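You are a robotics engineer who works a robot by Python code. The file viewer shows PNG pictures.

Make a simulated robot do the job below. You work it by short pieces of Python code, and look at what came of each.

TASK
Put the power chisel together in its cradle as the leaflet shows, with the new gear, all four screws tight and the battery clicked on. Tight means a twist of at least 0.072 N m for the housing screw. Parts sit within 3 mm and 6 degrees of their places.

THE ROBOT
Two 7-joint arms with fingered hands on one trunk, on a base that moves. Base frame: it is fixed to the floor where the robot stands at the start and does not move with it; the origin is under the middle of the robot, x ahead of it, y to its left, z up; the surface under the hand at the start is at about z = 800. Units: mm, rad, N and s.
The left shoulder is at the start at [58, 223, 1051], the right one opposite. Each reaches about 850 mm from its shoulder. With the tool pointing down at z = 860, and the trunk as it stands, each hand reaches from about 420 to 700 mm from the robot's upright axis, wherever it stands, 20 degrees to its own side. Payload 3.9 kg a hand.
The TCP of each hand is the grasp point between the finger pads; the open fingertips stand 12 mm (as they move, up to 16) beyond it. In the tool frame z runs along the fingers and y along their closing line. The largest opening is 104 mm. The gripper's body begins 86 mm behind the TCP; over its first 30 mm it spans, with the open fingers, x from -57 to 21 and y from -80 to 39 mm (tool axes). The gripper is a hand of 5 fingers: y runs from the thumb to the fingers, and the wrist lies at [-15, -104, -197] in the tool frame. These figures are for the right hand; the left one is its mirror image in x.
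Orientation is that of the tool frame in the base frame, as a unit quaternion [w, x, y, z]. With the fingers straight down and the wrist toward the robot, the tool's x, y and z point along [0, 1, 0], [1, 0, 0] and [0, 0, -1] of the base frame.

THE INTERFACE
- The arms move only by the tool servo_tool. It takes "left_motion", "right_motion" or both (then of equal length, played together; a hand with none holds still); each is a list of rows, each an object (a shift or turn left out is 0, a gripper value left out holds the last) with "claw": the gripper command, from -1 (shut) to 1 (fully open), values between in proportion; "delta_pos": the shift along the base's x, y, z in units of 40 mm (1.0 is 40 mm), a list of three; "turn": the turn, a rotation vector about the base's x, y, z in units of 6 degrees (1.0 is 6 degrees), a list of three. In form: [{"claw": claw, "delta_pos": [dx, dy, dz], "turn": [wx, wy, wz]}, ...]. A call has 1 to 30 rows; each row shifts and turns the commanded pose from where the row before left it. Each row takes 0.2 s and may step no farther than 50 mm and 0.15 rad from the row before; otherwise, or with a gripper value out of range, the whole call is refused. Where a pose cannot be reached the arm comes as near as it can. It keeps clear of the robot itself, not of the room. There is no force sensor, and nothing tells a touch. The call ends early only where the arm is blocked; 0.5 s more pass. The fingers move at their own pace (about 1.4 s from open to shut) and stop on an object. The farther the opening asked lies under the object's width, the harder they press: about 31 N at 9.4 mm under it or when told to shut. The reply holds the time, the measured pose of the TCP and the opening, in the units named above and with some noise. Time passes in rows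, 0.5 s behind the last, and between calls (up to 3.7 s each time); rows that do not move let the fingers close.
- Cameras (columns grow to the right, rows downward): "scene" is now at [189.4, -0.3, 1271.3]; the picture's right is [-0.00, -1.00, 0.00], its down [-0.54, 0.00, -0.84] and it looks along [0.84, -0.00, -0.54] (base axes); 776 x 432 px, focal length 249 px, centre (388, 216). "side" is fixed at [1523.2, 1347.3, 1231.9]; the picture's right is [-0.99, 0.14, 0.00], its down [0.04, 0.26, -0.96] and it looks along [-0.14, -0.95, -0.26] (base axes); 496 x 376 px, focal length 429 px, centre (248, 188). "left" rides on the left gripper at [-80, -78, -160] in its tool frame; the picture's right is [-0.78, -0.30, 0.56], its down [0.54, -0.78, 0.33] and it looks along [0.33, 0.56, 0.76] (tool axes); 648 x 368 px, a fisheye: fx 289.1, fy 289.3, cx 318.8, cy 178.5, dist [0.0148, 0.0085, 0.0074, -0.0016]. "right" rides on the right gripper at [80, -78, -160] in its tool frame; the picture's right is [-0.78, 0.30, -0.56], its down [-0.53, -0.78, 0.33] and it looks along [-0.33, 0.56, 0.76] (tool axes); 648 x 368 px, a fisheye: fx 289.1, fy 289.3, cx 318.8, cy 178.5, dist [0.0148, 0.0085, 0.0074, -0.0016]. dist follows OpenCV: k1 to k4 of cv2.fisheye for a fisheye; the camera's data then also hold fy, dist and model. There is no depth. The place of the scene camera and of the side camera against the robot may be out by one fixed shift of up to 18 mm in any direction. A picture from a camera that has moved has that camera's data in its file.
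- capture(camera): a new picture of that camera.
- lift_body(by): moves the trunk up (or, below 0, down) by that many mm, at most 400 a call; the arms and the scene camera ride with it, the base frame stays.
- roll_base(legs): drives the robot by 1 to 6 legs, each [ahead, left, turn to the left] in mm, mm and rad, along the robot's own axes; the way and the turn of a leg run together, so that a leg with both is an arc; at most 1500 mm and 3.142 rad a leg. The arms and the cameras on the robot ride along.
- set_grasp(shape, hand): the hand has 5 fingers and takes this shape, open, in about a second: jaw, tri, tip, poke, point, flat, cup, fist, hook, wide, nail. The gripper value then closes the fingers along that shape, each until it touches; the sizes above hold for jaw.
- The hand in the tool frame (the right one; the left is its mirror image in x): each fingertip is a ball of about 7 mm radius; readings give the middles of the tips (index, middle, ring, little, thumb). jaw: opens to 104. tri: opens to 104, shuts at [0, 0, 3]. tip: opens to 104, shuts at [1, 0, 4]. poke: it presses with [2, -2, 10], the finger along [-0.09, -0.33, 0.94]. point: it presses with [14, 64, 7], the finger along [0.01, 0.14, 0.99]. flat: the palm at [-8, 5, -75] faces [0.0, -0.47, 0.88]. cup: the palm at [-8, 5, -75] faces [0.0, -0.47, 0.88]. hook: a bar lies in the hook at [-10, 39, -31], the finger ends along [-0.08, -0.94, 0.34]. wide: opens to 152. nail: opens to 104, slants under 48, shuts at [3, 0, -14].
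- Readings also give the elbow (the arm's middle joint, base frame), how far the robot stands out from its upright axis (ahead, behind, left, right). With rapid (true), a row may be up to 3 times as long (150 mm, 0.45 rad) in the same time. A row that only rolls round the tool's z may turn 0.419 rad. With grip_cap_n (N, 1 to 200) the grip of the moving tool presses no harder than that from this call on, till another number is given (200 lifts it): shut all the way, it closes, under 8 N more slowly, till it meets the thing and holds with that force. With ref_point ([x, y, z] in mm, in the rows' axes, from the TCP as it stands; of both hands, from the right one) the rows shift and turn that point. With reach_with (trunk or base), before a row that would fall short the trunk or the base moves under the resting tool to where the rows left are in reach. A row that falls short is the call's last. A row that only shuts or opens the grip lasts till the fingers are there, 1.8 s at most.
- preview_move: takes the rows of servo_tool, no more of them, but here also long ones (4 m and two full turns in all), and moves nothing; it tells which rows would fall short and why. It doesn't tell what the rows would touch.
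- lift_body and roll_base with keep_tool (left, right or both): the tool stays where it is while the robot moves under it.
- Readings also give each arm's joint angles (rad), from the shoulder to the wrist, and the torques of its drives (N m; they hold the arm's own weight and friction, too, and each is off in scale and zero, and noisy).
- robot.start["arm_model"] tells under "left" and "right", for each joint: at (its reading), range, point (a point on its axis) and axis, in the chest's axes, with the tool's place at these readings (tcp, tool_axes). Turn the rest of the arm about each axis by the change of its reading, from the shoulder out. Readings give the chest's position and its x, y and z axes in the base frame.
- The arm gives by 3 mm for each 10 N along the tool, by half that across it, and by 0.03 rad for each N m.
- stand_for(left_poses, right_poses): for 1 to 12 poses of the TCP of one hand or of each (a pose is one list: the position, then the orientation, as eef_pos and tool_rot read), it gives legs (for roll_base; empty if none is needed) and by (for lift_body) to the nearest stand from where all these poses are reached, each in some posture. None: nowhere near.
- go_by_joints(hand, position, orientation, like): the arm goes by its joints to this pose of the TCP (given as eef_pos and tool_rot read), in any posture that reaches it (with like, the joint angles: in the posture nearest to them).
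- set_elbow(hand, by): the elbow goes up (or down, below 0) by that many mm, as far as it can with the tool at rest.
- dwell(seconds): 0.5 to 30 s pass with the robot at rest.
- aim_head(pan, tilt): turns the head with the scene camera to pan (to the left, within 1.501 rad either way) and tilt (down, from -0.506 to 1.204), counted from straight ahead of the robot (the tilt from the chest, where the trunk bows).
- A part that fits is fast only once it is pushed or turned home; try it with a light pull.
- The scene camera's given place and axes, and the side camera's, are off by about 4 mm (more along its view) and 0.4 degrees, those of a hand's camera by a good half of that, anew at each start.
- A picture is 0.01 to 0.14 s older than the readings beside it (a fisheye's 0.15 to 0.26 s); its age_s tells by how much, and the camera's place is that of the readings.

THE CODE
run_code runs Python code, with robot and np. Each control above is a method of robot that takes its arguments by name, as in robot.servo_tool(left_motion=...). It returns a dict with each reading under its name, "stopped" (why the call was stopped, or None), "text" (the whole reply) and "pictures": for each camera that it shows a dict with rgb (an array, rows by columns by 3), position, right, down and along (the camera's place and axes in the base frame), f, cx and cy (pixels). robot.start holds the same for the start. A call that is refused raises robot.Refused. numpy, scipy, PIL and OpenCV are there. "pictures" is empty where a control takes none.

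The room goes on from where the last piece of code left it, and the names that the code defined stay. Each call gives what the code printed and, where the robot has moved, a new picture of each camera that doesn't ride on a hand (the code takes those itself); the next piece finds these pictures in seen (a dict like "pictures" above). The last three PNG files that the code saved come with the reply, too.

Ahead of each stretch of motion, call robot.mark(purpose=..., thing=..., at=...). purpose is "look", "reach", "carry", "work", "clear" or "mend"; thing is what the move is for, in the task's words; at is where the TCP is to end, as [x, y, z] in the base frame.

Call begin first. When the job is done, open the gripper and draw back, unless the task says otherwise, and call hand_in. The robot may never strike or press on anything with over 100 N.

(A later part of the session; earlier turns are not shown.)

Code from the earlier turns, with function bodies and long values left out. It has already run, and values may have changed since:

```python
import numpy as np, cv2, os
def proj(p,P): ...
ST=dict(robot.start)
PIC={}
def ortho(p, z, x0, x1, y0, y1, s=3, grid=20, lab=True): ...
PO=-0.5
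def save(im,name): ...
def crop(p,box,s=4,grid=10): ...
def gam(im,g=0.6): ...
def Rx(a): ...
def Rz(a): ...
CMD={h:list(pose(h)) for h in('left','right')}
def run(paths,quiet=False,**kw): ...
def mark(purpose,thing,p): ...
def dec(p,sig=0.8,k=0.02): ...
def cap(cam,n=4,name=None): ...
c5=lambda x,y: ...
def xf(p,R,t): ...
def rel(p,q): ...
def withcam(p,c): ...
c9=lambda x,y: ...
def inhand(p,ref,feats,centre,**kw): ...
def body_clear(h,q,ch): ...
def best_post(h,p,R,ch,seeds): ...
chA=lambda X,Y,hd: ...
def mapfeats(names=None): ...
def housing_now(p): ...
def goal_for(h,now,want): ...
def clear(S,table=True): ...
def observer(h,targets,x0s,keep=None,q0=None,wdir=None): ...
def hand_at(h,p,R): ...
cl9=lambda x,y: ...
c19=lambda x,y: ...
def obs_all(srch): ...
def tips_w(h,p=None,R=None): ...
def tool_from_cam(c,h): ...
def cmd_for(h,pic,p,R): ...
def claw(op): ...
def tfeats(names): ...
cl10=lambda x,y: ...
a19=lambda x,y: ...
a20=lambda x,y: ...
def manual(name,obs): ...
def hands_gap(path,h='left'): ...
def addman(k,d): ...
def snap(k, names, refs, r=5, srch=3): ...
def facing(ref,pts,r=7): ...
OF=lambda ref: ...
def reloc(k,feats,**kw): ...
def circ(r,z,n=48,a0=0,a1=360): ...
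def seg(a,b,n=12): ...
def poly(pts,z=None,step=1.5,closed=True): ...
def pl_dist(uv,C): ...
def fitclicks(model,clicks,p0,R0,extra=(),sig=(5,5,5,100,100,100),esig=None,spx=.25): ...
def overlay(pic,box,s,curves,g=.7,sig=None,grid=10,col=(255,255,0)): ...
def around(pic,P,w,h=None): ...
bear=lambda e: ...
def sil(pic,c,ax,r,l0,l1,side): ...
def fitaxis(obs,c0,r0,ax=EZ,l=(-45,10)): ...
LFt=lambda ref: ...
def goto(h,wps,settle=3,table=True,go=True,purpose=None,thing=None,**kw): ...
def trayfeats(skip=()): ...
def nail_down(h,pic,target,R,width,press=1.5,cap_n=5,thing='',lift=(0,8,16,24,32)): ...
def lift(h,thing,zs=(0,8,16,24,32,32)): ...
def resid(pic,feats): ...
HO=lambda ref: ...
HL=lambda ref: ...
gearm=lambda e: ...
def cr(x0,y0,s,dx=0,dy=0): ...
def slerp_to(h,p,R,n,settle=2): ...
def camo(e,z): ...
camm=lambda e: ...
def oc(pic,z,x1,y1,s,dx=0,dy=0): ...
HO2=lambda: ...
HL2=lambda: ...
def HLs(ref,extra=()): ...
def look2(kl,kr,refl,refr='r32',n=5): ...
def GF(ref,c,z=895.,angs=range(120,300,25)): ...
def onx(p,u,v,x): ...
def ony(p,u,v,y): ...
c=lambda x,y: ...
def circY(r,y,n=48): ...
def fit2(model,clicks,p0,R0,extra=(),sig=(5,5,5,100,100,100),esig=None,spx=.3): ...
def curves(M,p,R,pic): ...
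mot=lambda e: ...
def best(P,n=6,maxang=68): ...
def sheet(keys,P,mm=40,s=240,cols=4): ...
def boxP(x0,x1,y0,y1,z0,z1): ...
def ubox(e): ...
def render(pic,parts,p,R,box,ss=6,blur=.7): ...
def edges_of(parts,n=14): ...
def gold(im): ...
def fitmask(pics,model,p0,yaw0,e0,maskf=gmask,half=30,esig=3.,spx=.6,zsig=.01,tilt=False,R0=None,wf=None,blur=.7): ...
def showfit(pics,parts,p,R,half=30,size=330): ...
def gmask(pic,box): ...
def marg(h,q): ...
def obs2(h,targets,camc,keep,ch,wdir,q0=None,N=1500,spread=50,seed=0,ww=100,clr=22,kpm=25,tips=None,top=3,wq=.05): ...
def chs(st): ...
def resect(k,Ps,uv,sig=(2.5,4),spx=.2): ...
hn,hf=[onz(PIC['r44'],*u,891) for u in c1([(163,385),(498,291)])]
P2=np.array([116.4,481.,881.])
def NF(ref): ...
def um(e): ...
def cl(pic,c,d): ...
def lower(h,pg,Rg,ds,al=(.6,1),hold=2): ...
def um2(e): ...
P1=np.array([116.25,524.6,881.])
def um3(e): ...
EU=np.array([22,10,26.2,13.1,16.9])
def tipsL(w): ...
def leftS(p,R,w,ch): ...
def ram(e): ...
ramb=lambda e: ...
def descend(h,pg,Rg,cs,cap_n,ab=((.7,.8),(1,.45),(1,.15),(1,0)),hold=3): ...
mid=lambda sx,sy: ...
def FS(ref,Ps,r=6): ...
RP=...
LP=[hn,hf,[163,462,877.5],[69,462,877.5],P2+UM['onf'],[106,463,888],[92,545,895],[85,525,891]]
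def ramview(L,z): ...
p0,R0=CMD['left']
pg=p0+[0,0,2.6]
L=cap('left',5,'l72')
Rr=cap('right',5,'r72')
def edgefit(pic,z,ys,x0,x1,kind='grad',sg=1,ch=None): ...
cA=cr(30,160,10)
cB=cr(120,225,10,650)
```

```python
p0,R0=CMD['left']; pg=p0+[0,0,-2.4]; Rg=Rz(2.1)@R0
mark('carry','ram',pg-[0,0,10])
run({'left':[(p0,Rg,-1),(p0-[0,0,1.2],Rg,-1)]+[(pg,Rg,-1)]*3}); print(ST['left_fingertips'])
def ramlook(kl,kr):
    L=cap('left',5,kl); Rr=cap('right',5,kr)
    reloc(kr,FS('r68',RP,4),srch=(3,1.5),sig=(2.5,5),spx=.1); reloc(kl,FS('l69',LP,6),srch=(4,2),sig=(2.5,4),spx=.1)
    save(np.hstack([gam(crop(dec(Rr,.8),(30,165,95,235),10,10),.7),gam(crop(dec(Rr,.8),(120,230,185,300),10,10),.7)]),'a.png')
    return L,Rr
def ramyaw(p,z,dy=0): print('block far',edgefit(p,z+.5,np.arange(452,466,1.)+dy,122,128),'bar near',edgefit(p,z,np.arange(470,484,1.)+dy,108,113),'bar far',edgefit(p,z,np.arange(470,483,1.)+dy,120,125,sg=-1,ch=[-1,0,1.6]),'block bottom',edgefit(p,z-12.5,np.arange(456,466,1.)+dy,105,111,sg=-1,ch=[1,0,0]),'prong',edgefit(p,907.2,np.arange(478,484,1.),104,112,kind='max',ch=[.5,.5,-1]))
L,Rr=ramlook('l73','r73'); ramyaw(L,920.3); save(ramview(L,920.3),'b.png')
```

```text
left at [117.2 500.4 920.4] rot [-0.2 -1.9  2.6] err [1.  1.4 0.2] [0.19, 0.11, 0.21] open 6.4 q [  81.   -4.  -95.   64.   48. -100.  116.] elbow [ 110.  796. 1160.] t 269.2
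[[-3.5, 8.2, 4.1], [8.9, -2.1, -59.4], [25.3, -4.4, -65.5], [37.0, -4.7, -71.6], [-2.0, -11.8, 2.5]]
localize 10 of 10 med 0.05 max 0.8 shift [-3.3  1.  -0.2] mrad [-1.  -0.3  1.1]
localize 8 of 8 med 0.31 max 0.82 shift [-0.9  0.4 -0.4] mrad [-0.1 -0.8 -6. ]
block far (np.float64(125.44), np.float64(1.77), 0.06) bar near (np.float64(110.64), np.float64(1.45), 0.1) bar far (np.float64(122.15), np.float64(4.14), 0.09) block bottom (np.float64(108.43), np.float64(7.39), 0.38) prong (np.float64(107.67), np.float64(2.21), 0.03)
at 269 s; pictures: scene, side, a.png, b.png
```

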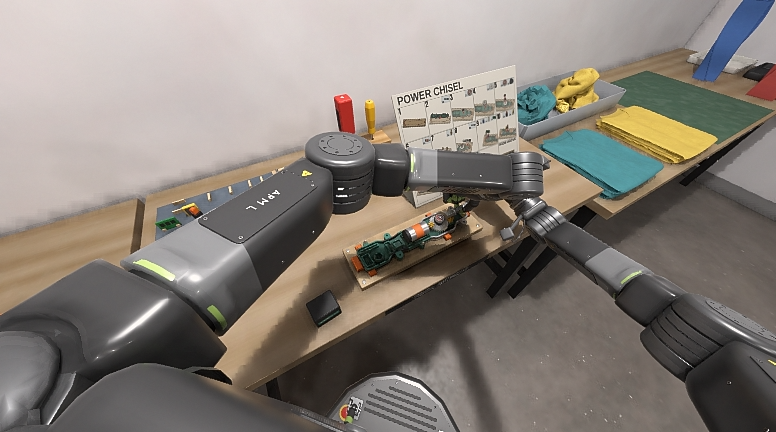

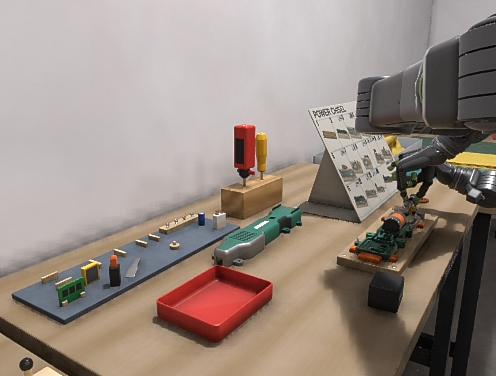

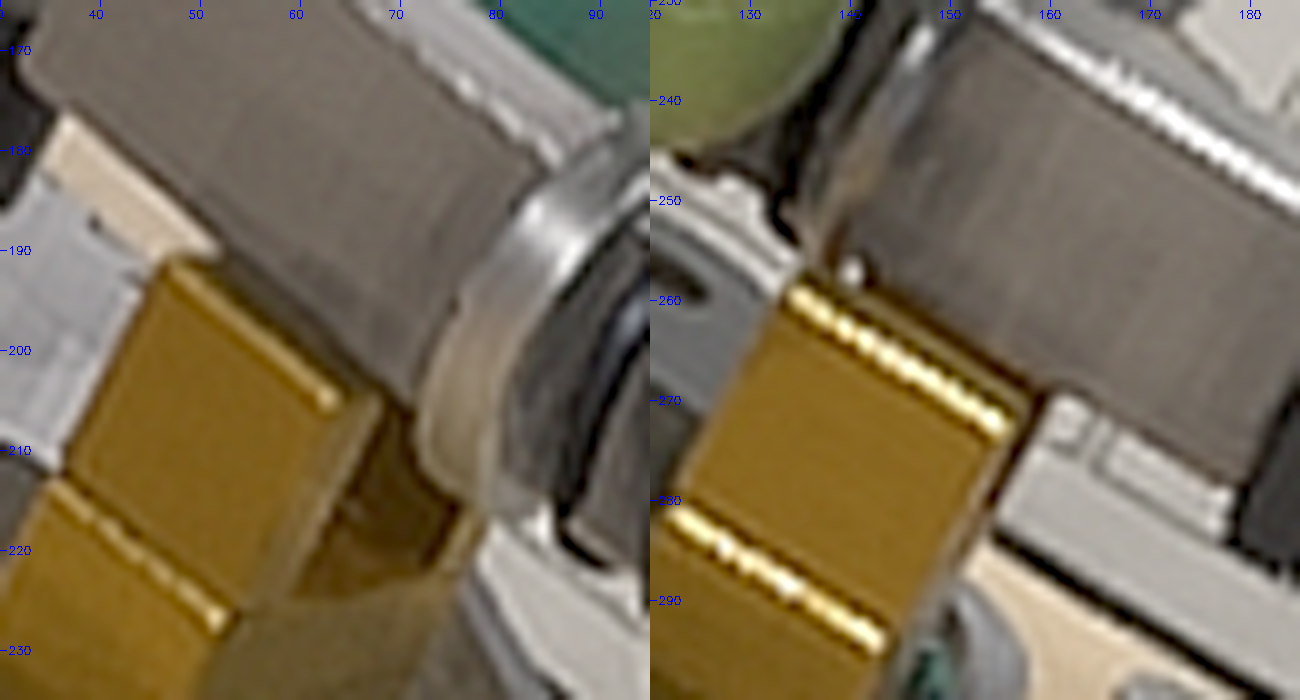

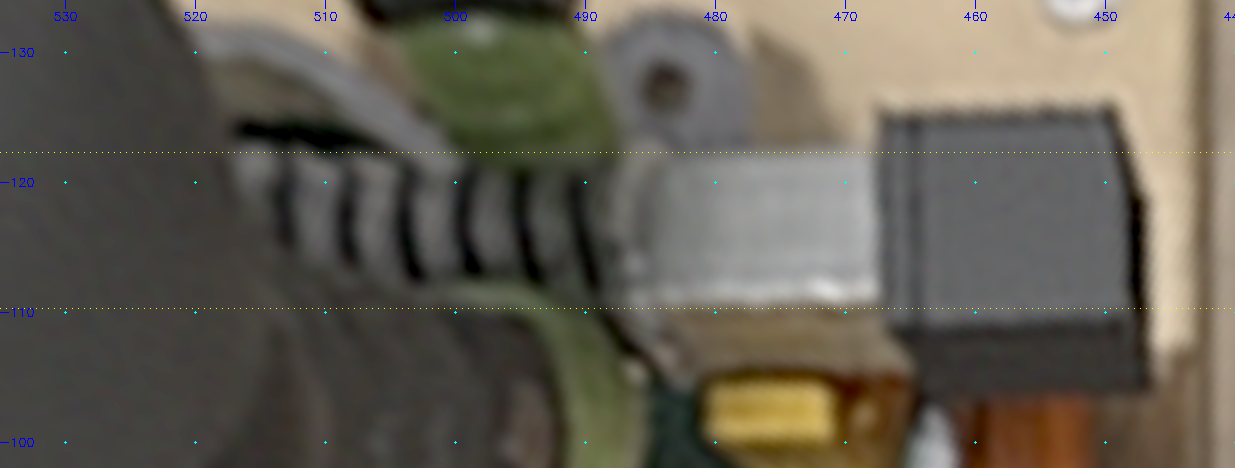

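```python
p0,R0=CMD['left']; pg=p0+[0,.3,1.8]; Rg=Rz(-1.15)@R0
run({'left':[(pg,R0,-1),(pg,Rg,-1),(pg,Rg,-1)]+[(pg-[0,0,d],Rg,-1) for d in(1,2.2,3.4,4.4,4.4,4.4)]}); print(ST['left_fingertips'])
L,Rr=ramlook('l74','r74'); ramyaw(L,918); save(ramview(L,918),'b.png')
```

```text
left at [116.5 499.8 918.7] rot [-0.  -2.   1.4] err [0.3 0.5 1.1] [0.42, 0.02, 0.19] open 6.4 q [ 81.  -3. -95.  64.  48. -99. 116.] elbow [ 107.  794. 1158.] t 271.1
[[-3.5, 8.2, 4.1], [8.9, -2.1, -59.4], [25.3, -4.4, -65.5], [37.0, -4.7, -71.6], [-2.0, -11.8, 2.5]]
localize 9 of 10 med 0.1 max 0.5 shift [-3.   0.9  0.4] mrad [-1.9  3.5  2.1]
localize 8 of 8 med 0.16 max 0.76 shift [-0.6 -1.2  0.1] mrad [3.5 4.6 0.2]
block far (np.float64(123.25), np.float64(-1.94), 0.05) bar near (np.float64(109.7), np.float64(-0.15), 0.04) bar far (np.float64(121.33), np.float64(-2.35), 0.11) block bottom (np.float64(106.62), np.float64(0.33), 0.2) prong (np.float64(107.7), np.float64(0.08), 0.01)
at 271 s; pictures: scene, side, a.png, b.png
```

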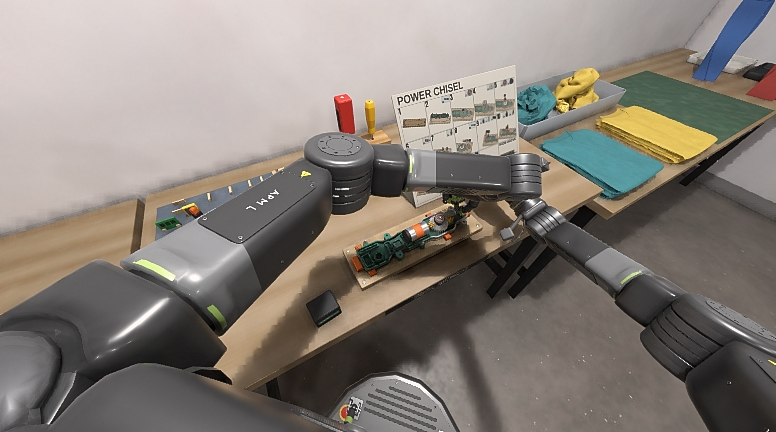

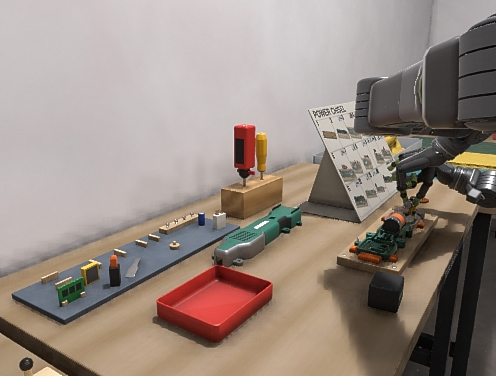

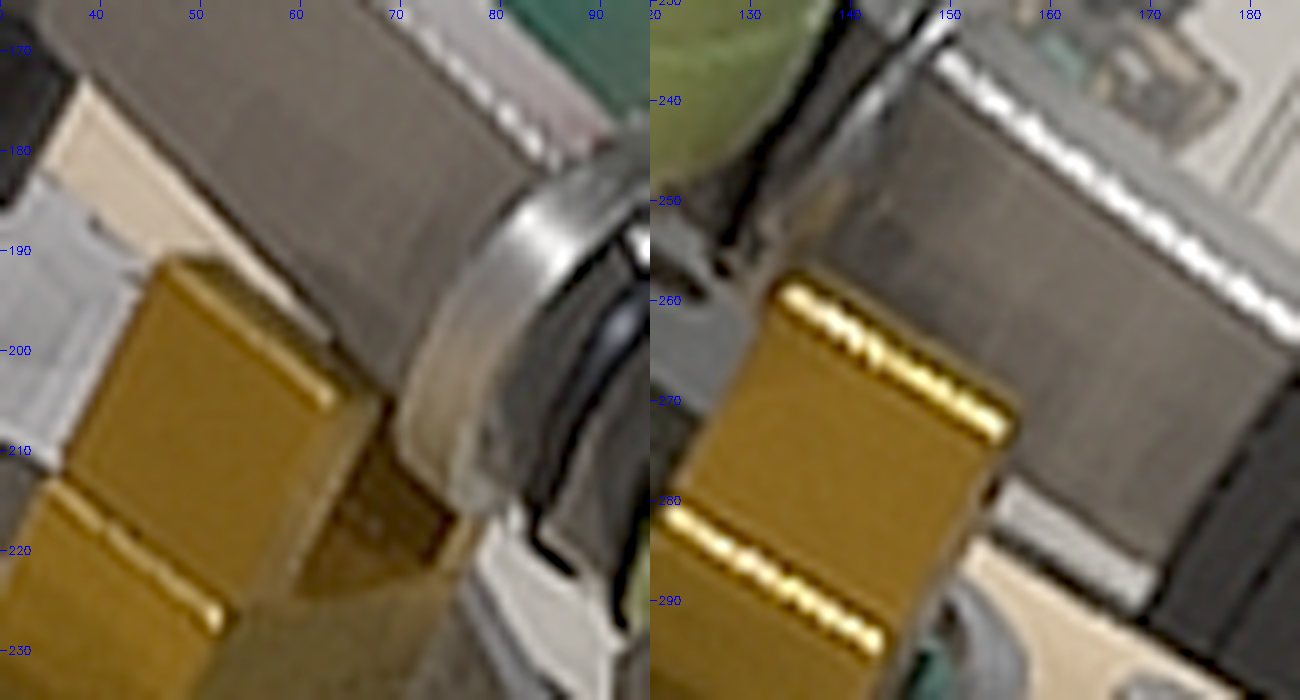

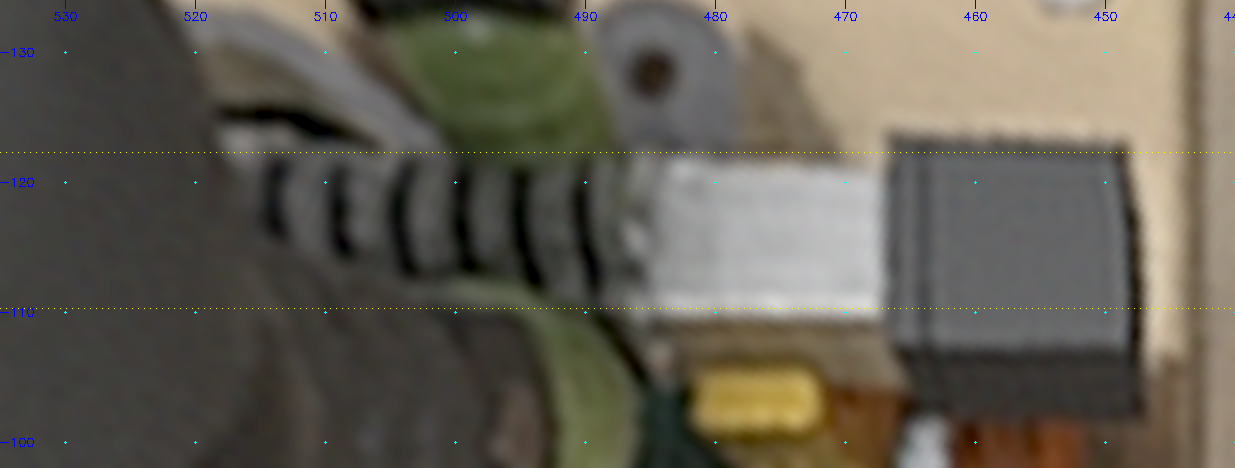

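```python
p0,R0=CMD['left']; Rg=Rz(-.6)@R0
run({'left':[(p0+[.5,0,.2],Rg,-1),(p0+[.9,0,.2],Rg,-1),(p0+[.9,0,0],Rg,-1),(p0+[.9,0,-.7],Rg,-1),(p0+[.7,0,-1.4],Rg,-1),(p0+[.7,0,-1.4],Rg,-1)]}); print(ST['left_fingertips'])
L,Rr=ramlook('l75','r75'); save(ramview(L,916),'b.png')
```

```text
left at [117.  501.4 916.8] rot [ 0.1 -1.9  1. ] err [0.1 2.2 0.6] [0.58, 0.07, 0.43] open 6.4 q [ 81.  -3. -95.  65.  48. -99. 115.] elbow [ 110.  796. 1157.] t 272.4
[[-3.5, 8.2, 4.1], [8.9, -2.1, -59.4], [25.3, -4.4, -65.5], [37.0, -4.7, -71.6], [-2.0, -11.8, 2.5]]
localize 8 of 10 med 0.17 max 0.5 shift [-3.4  1.  -0.3] mrad [-2.2 -2.9  0.7]
localize 8 of 8 med 0.15 max 0.49 shift [ 0.7 -1.8  0.3] mrad [ 4.7  4.8 -3.1]
at 272 s; pictures: scene, side, a.png, b.png
```

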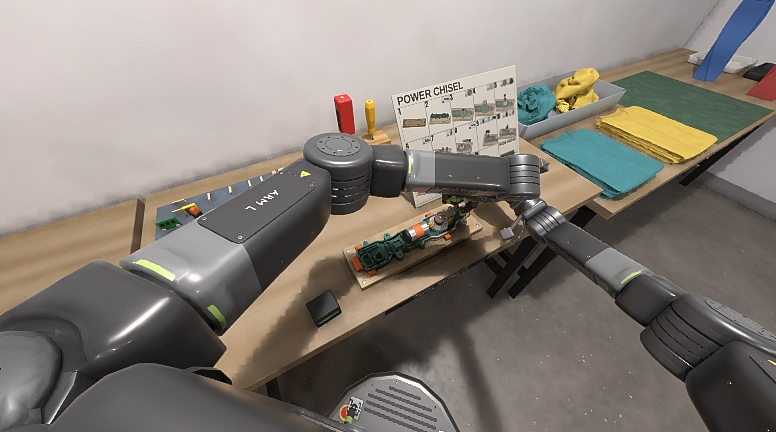

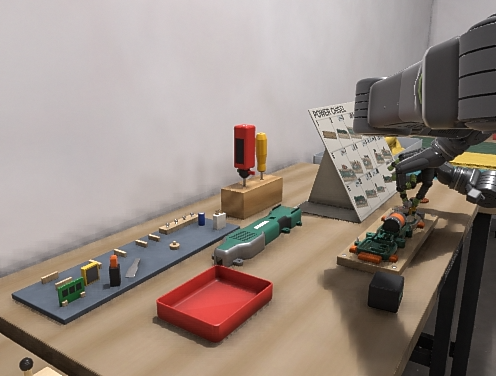

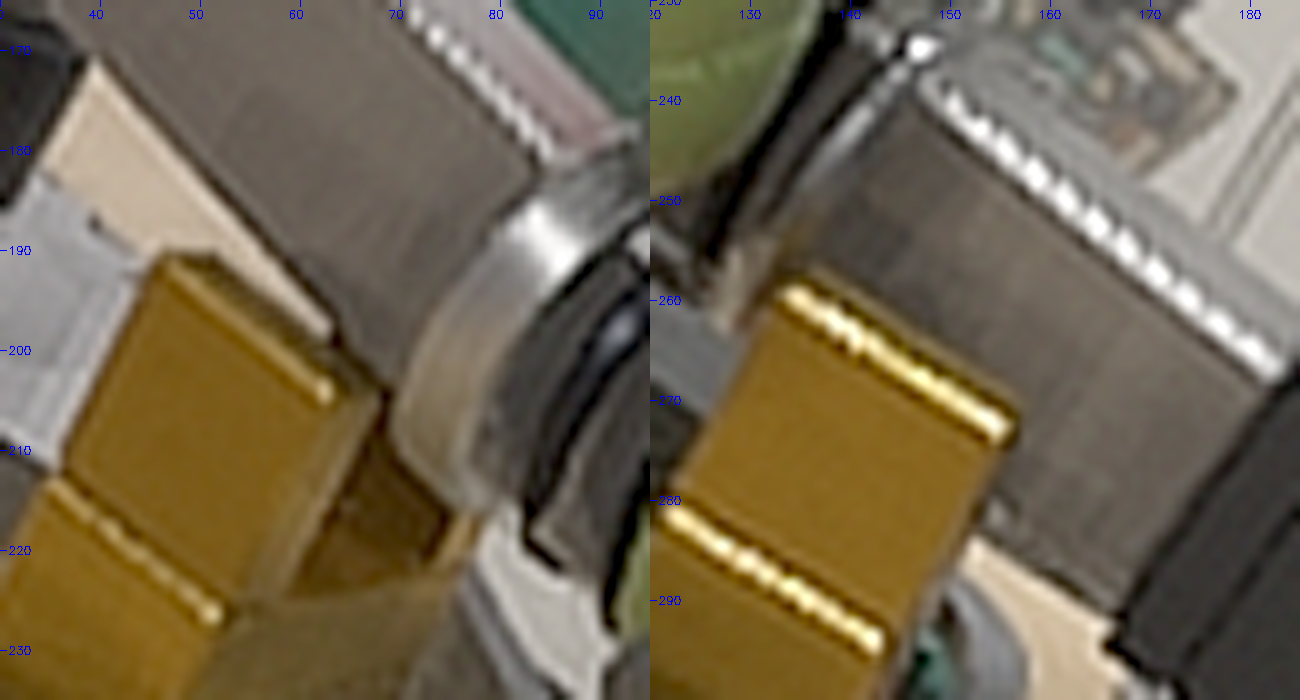

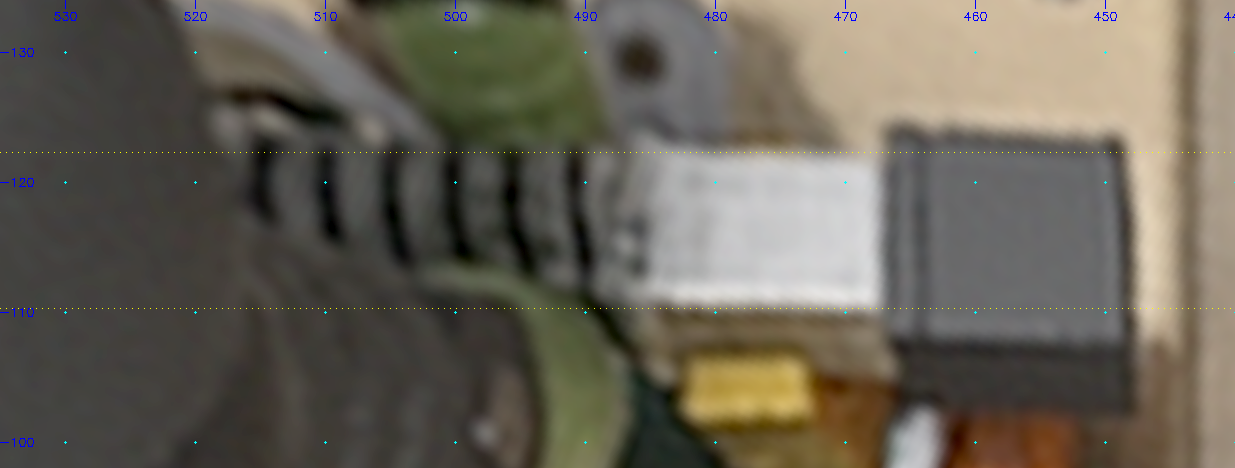

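```python
p0,R0=CMD['left']; path=[]
for k in range(1,9):
    a=k/8; path.append((p0+[-2.2*a,.25*a,-1.2*a],Rz(1.0*a)@Rx(-4*a)@R0,-1))
path+=[path[-1]]
run({'left':path}); print(ST['left_fingertips'])
L,Rr=ramlook('l76','r76'); save(ramview(L,915),'b.png')
```

```text
left at [116.2 499.9 917.7] rot [-4.  -2.2  1.6] err [1.5 0.4 2.7] [0.43, -0.21, -0.07] open 6.3 q [ 80.  -1. -95.  69.  45. -98. 120.] elbow [ 119.  807. 1154.] t 274.3
[[-1.5, 9.5, 3.9], [8.9, -2.1, -59.4], [25.3, -4.4, -65.5], [37.0, -4.7, -71.6], [-0.7, -11.5, 2.8]]
localize 8 of 10 med 0.58 max 1.9 shift [-1.9  1.   0. ] mrad [-6.1  0.9  5.2]
localize 7 of 8 med 0.46 max 2.19 shift [-0.1  0.9 -1.9] mrad [ 2.   1.6 -3.7]
at 274 s; pictures: scene, side, a.png, b.png
```

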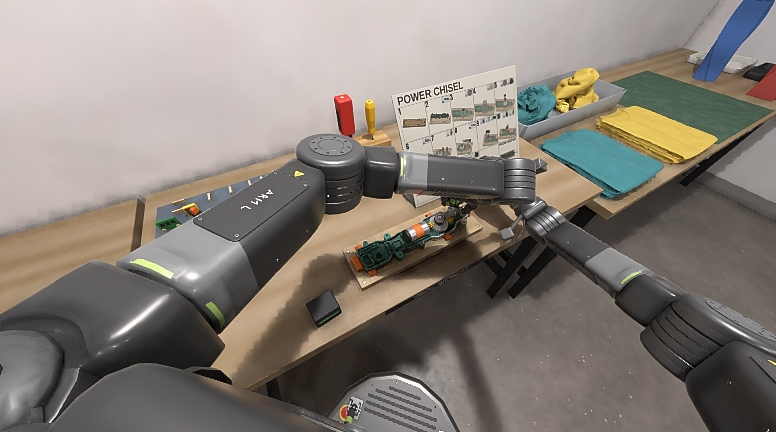

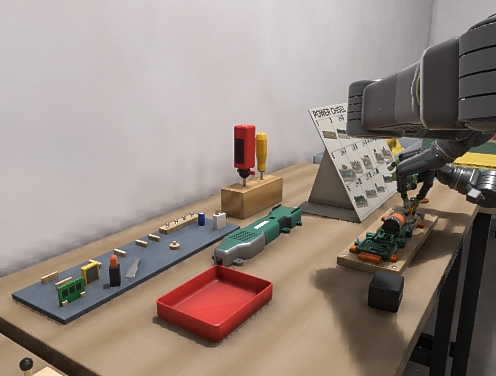

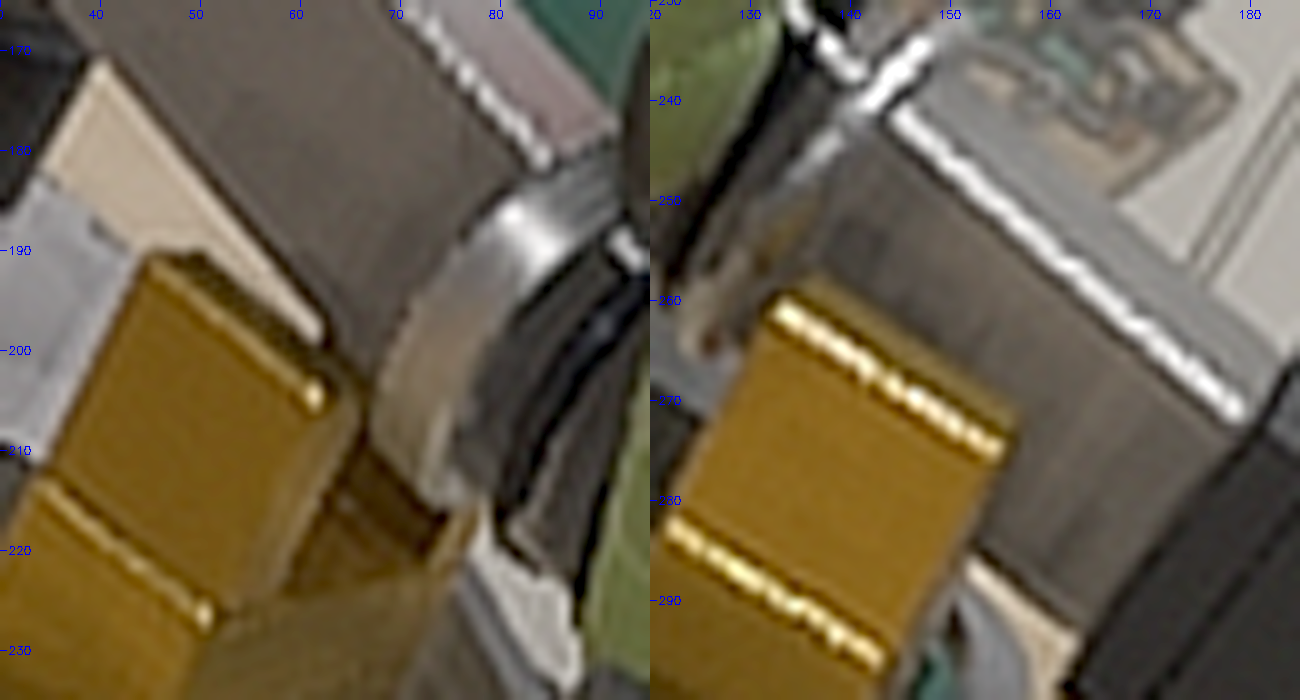

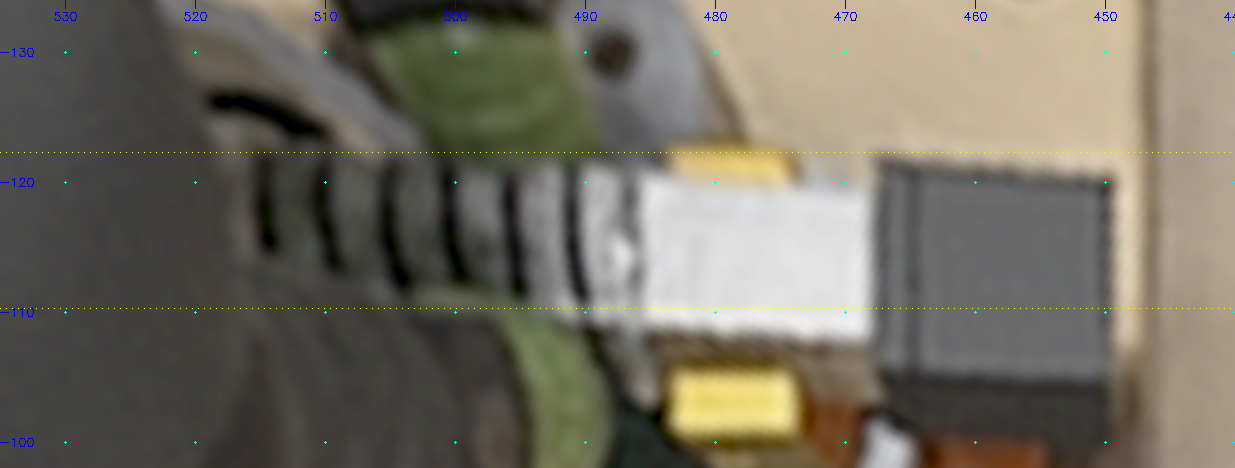

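```python
PIC['r76'].update({a:PIC['r75'][a] for a in('position','right','down','along')})
reloc('r76',FS('r75',[hn,hf,[110,558,916],[104,466,880],[165,462,877.5],[208,560,865],[80,505,880]],4),srch=(3,1.5),sig=(1,3),spx=.1)
save(overlay(Rr,(0,120,260,330),5,[P1+edges_of(ubox(EU),8),P2+edges_of(ubox(EU),8)]),'a.png')
save(gam(crop(dec(PIC['r72'],.8),(55,155,125,235),12,10),.7),'b.png')
save(gam(crop(dec(L,1.),(285,175,410,275),9,10),.7),'c.png')
```

```text
localize 5 of 7 med 0.03 max 2.26 shift [ 0.1  0.3 -0.1] mrad [-0.5 -1.1 -0.8]
at 274 s; pictures: a.png, b.png, c.png
```

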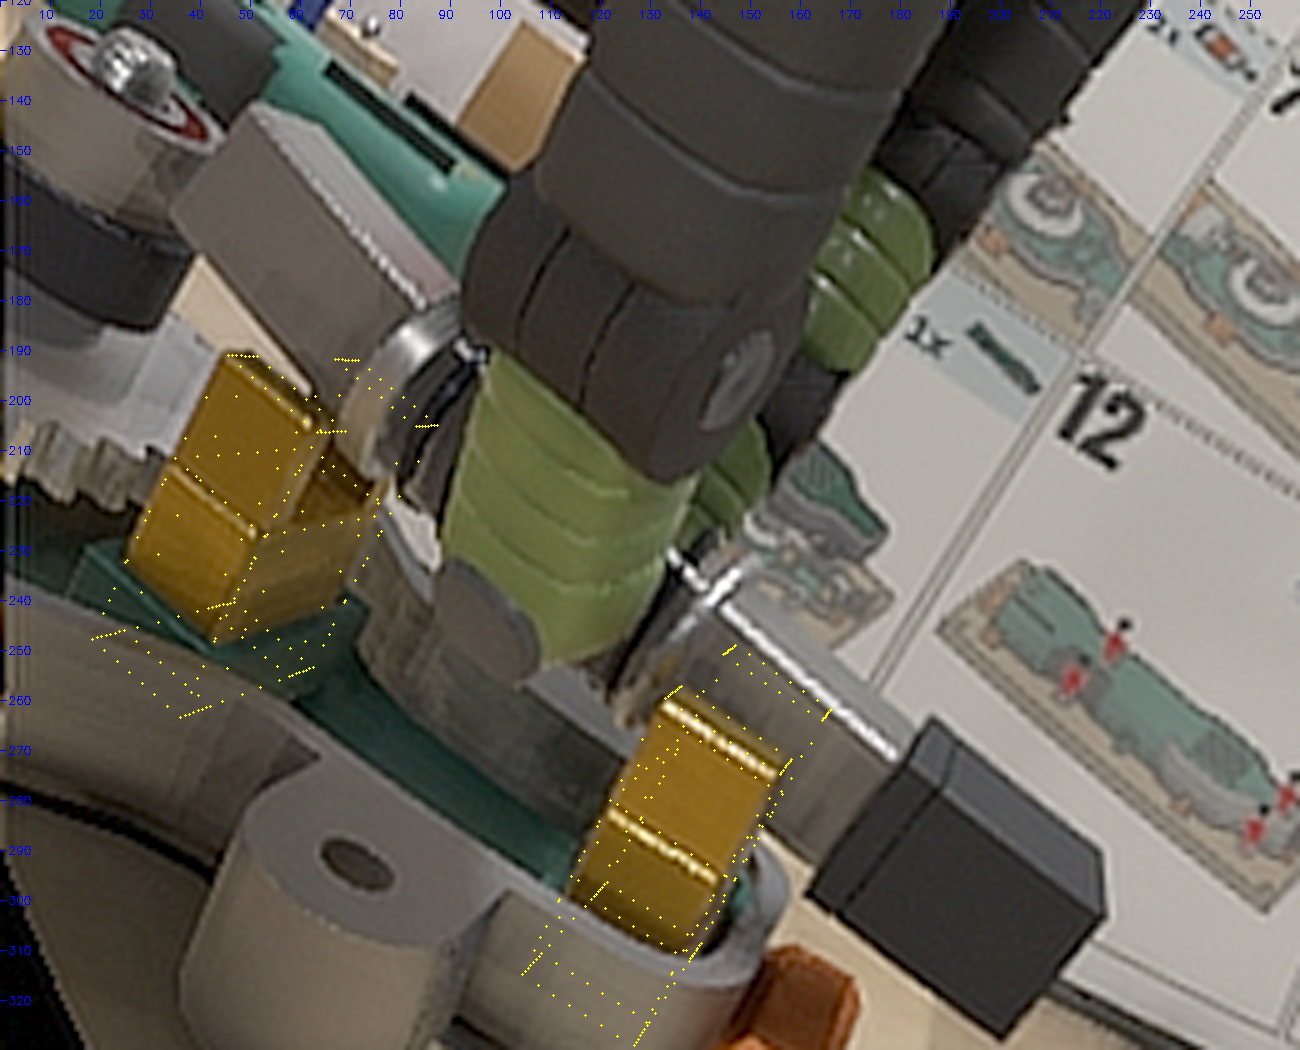

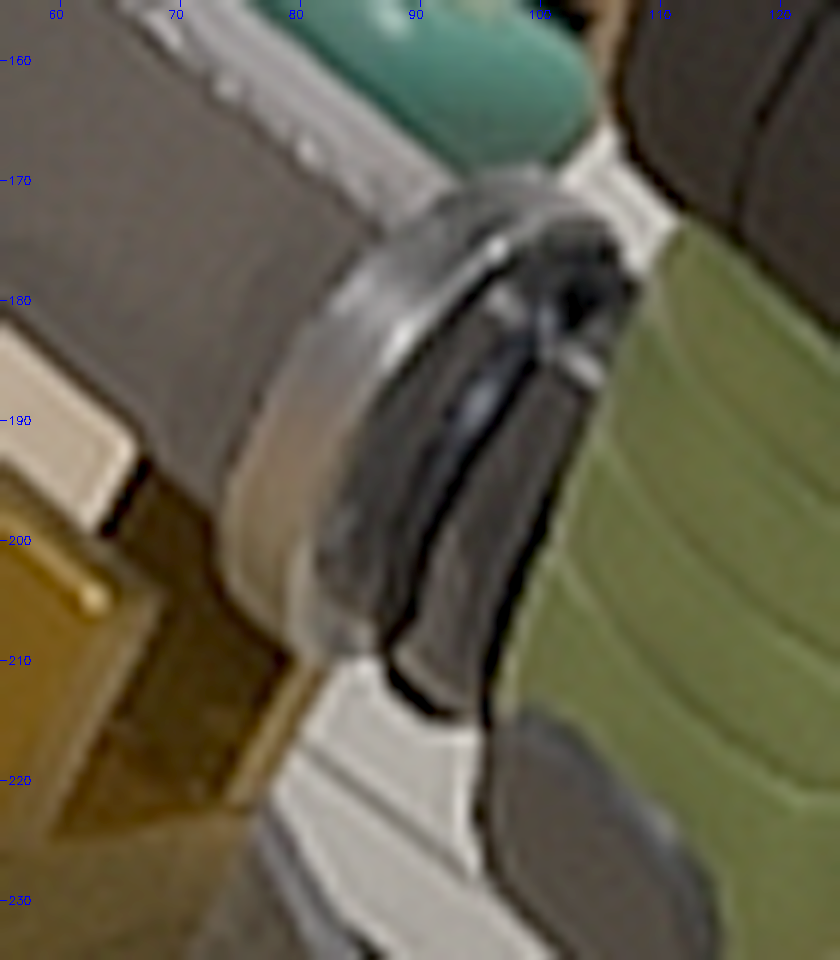

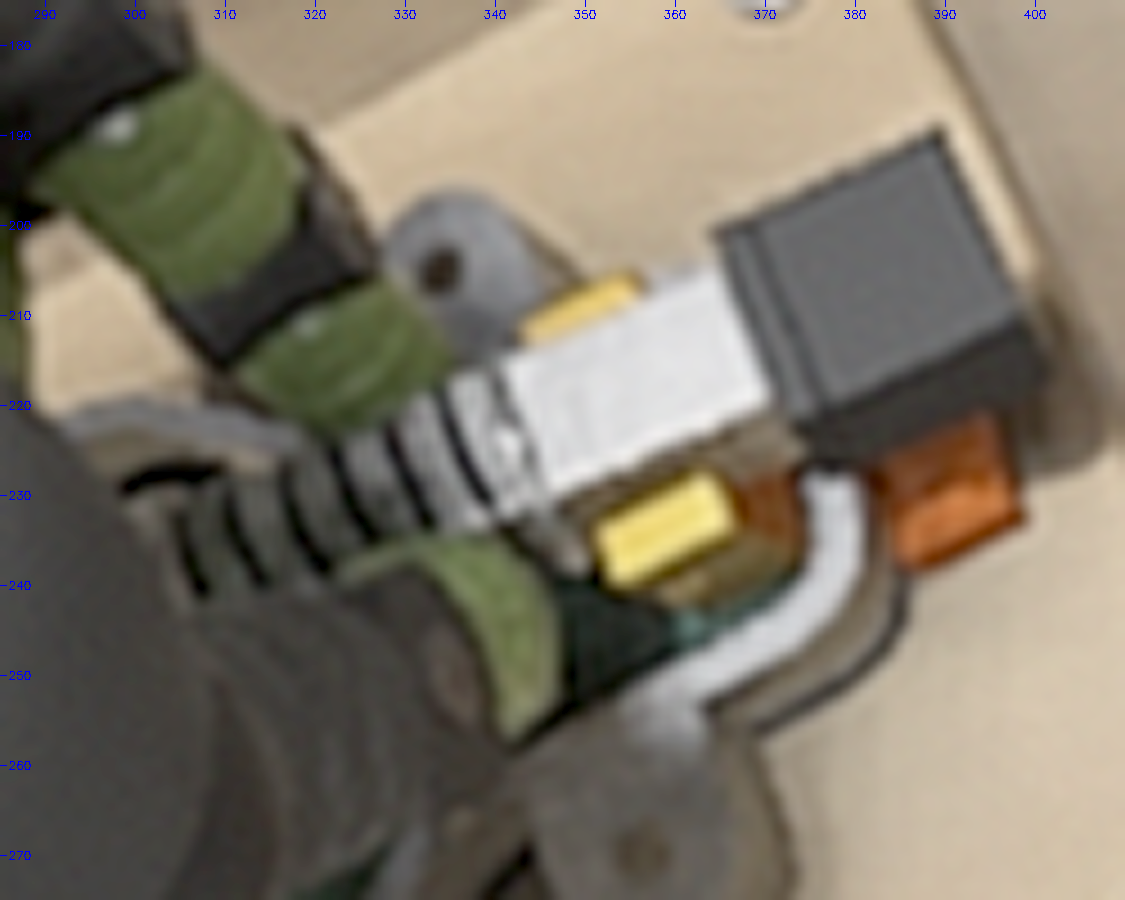

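```python
def ram2(e):
    d=ram(e[:5]); d['c0']=circY(e[5],-e[6]); d['c1']=circY(e[5],-e[7]); d['w1']=circY(e[8],-e[9]); return d
R72=PIC['r72']; c12=cr(55,155,12)
print([onx(R72,*u,110.3).round(2).tolist() for u in c12([(215,515),(378,240)])],'prong',[onx(R72,*u,109.7).round(2).tolist() for u in c12([(165,592),(50,832)])])
save(gam(crop(dec(R72,.8),(0,120,260,330),5,10),.7),'a.png')
```

```text
[[110.3, 520.02, 910.56], [110.3, 519.81, 921.17]] prong [[109.7, 520.01, 907.63], [109.7, 519.72, 898.55]]
at 274 s; pictures: a.png
```

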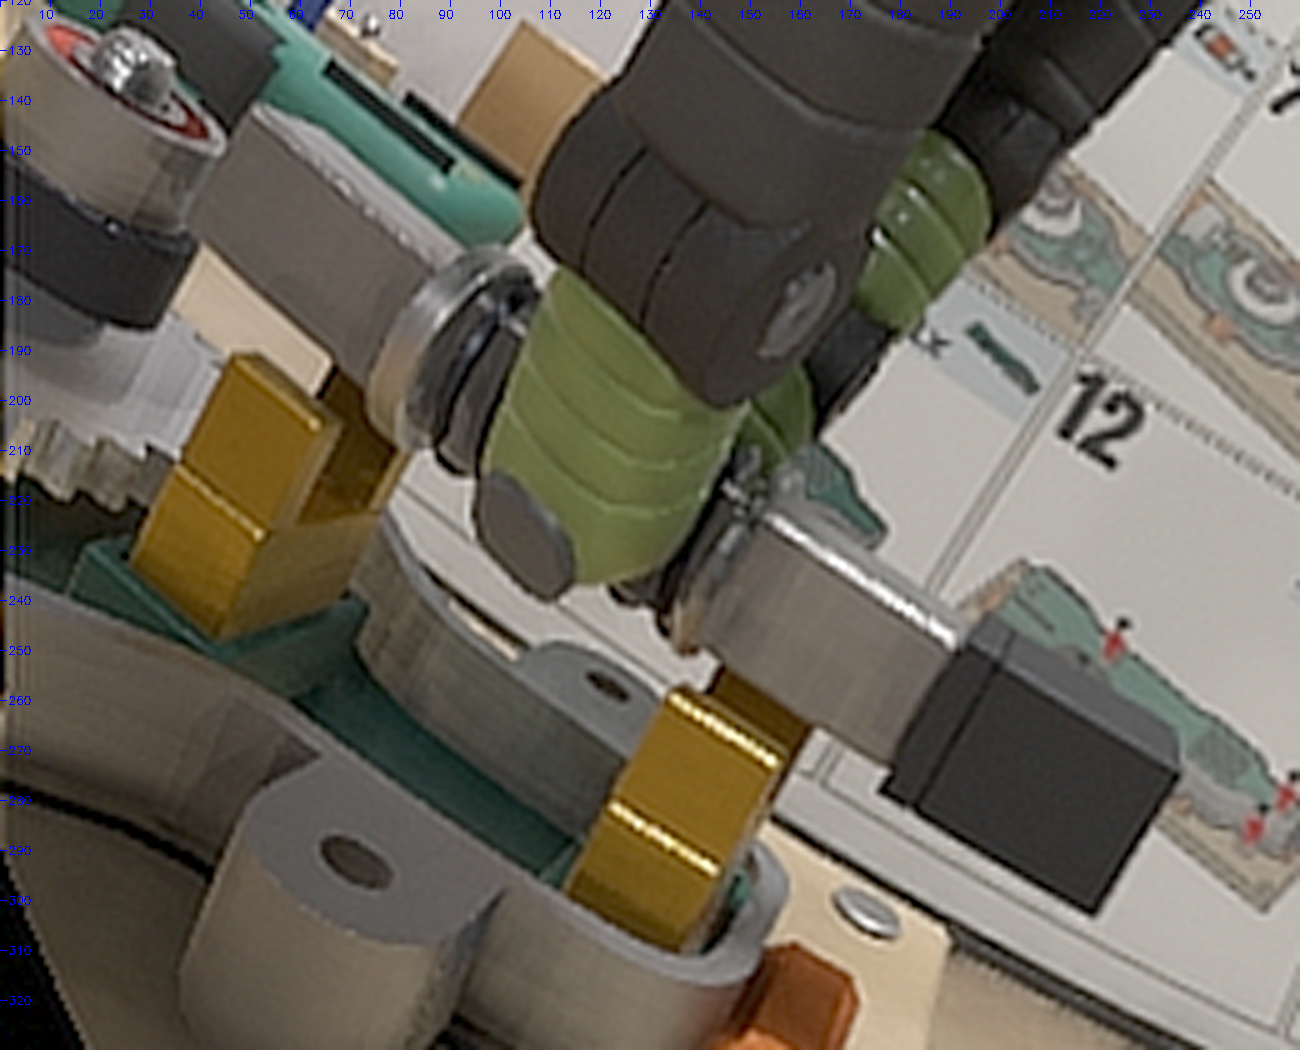

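```python
p0,R0=CMD['left']; pg=p0+[.9,-1.8,5.6]; Rg=Rx(-4)@R0; mark('mend','ram',pg)
run({'left':[(p0+[.4,-.3,2.6],R0,-1),(p0+[.9,-1.2,4.6],Rx(-2)@R0,-1)]+[(pg,Rg,-1)]*4}); print(ST['left_fingertips'])
RP0=[hn,hf,[110,558,916],[104,466,880],[165,462,877.5],[208,560,865],[80,505,880],[100,550,893],[100,535,891]]
def ramlook(kl,kr):
    L=cap('left',5,kl); Rr=cap('right',5,kr)
    reloc(kr,FS('r72',RP0,4),srch=(3,1.5),sig=(2.5,4),spx=.1); reloc(kl,FS('l72',[hn,hf,[163,462,877.5],[69,462,877.5],[106,463,888],[92,545,895],[85,525,891],[90,560,893]],6),srch=(4,2),sig=(2.5,4),spx=.1)
    save(overlay(Rr,(0,120,260,330),5,[P1+edges_of(ubox(EU),5),P2+edges_of(ubox(EU),5)]),'a.png'); save(gam(crop(dec(L,1.),(300,175,410,265),10,10),.7),'b.png')
    return L,Rr
L,Rr=ramlook('l77','r77')
```

```text
left at [116.7 498.1 920.5] rot [-8.  -1.9  1.6] err [ 1.1  0.3 -0.1] [0.46, 0.11, -0.12] open 6.3 q [ 80.   1. -95.  73.  44. -96. 123.] elbow [ 128.  815. 1157.] t 275.6
[[-1.5, 9.5, 3.9], [8.9, -2.1, -59.4], [25.3, -4.4, -65.5], [37.0, -4.7, -71.6], [-0.7, -11.5, 2.8]]
localize 6 of 9 med 0.03 max 0.92 shift [-3.1  1.2 -0.3] mrad [-0.7  0.1  0.7]
localize 6 of 8 med 0.32 max 1.04 shift [-0.6  0.9 -1. ] mrad [ 1.  -0.5 -1.7]
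at 276 s; pictures: scene, side, a.png, b.png
```

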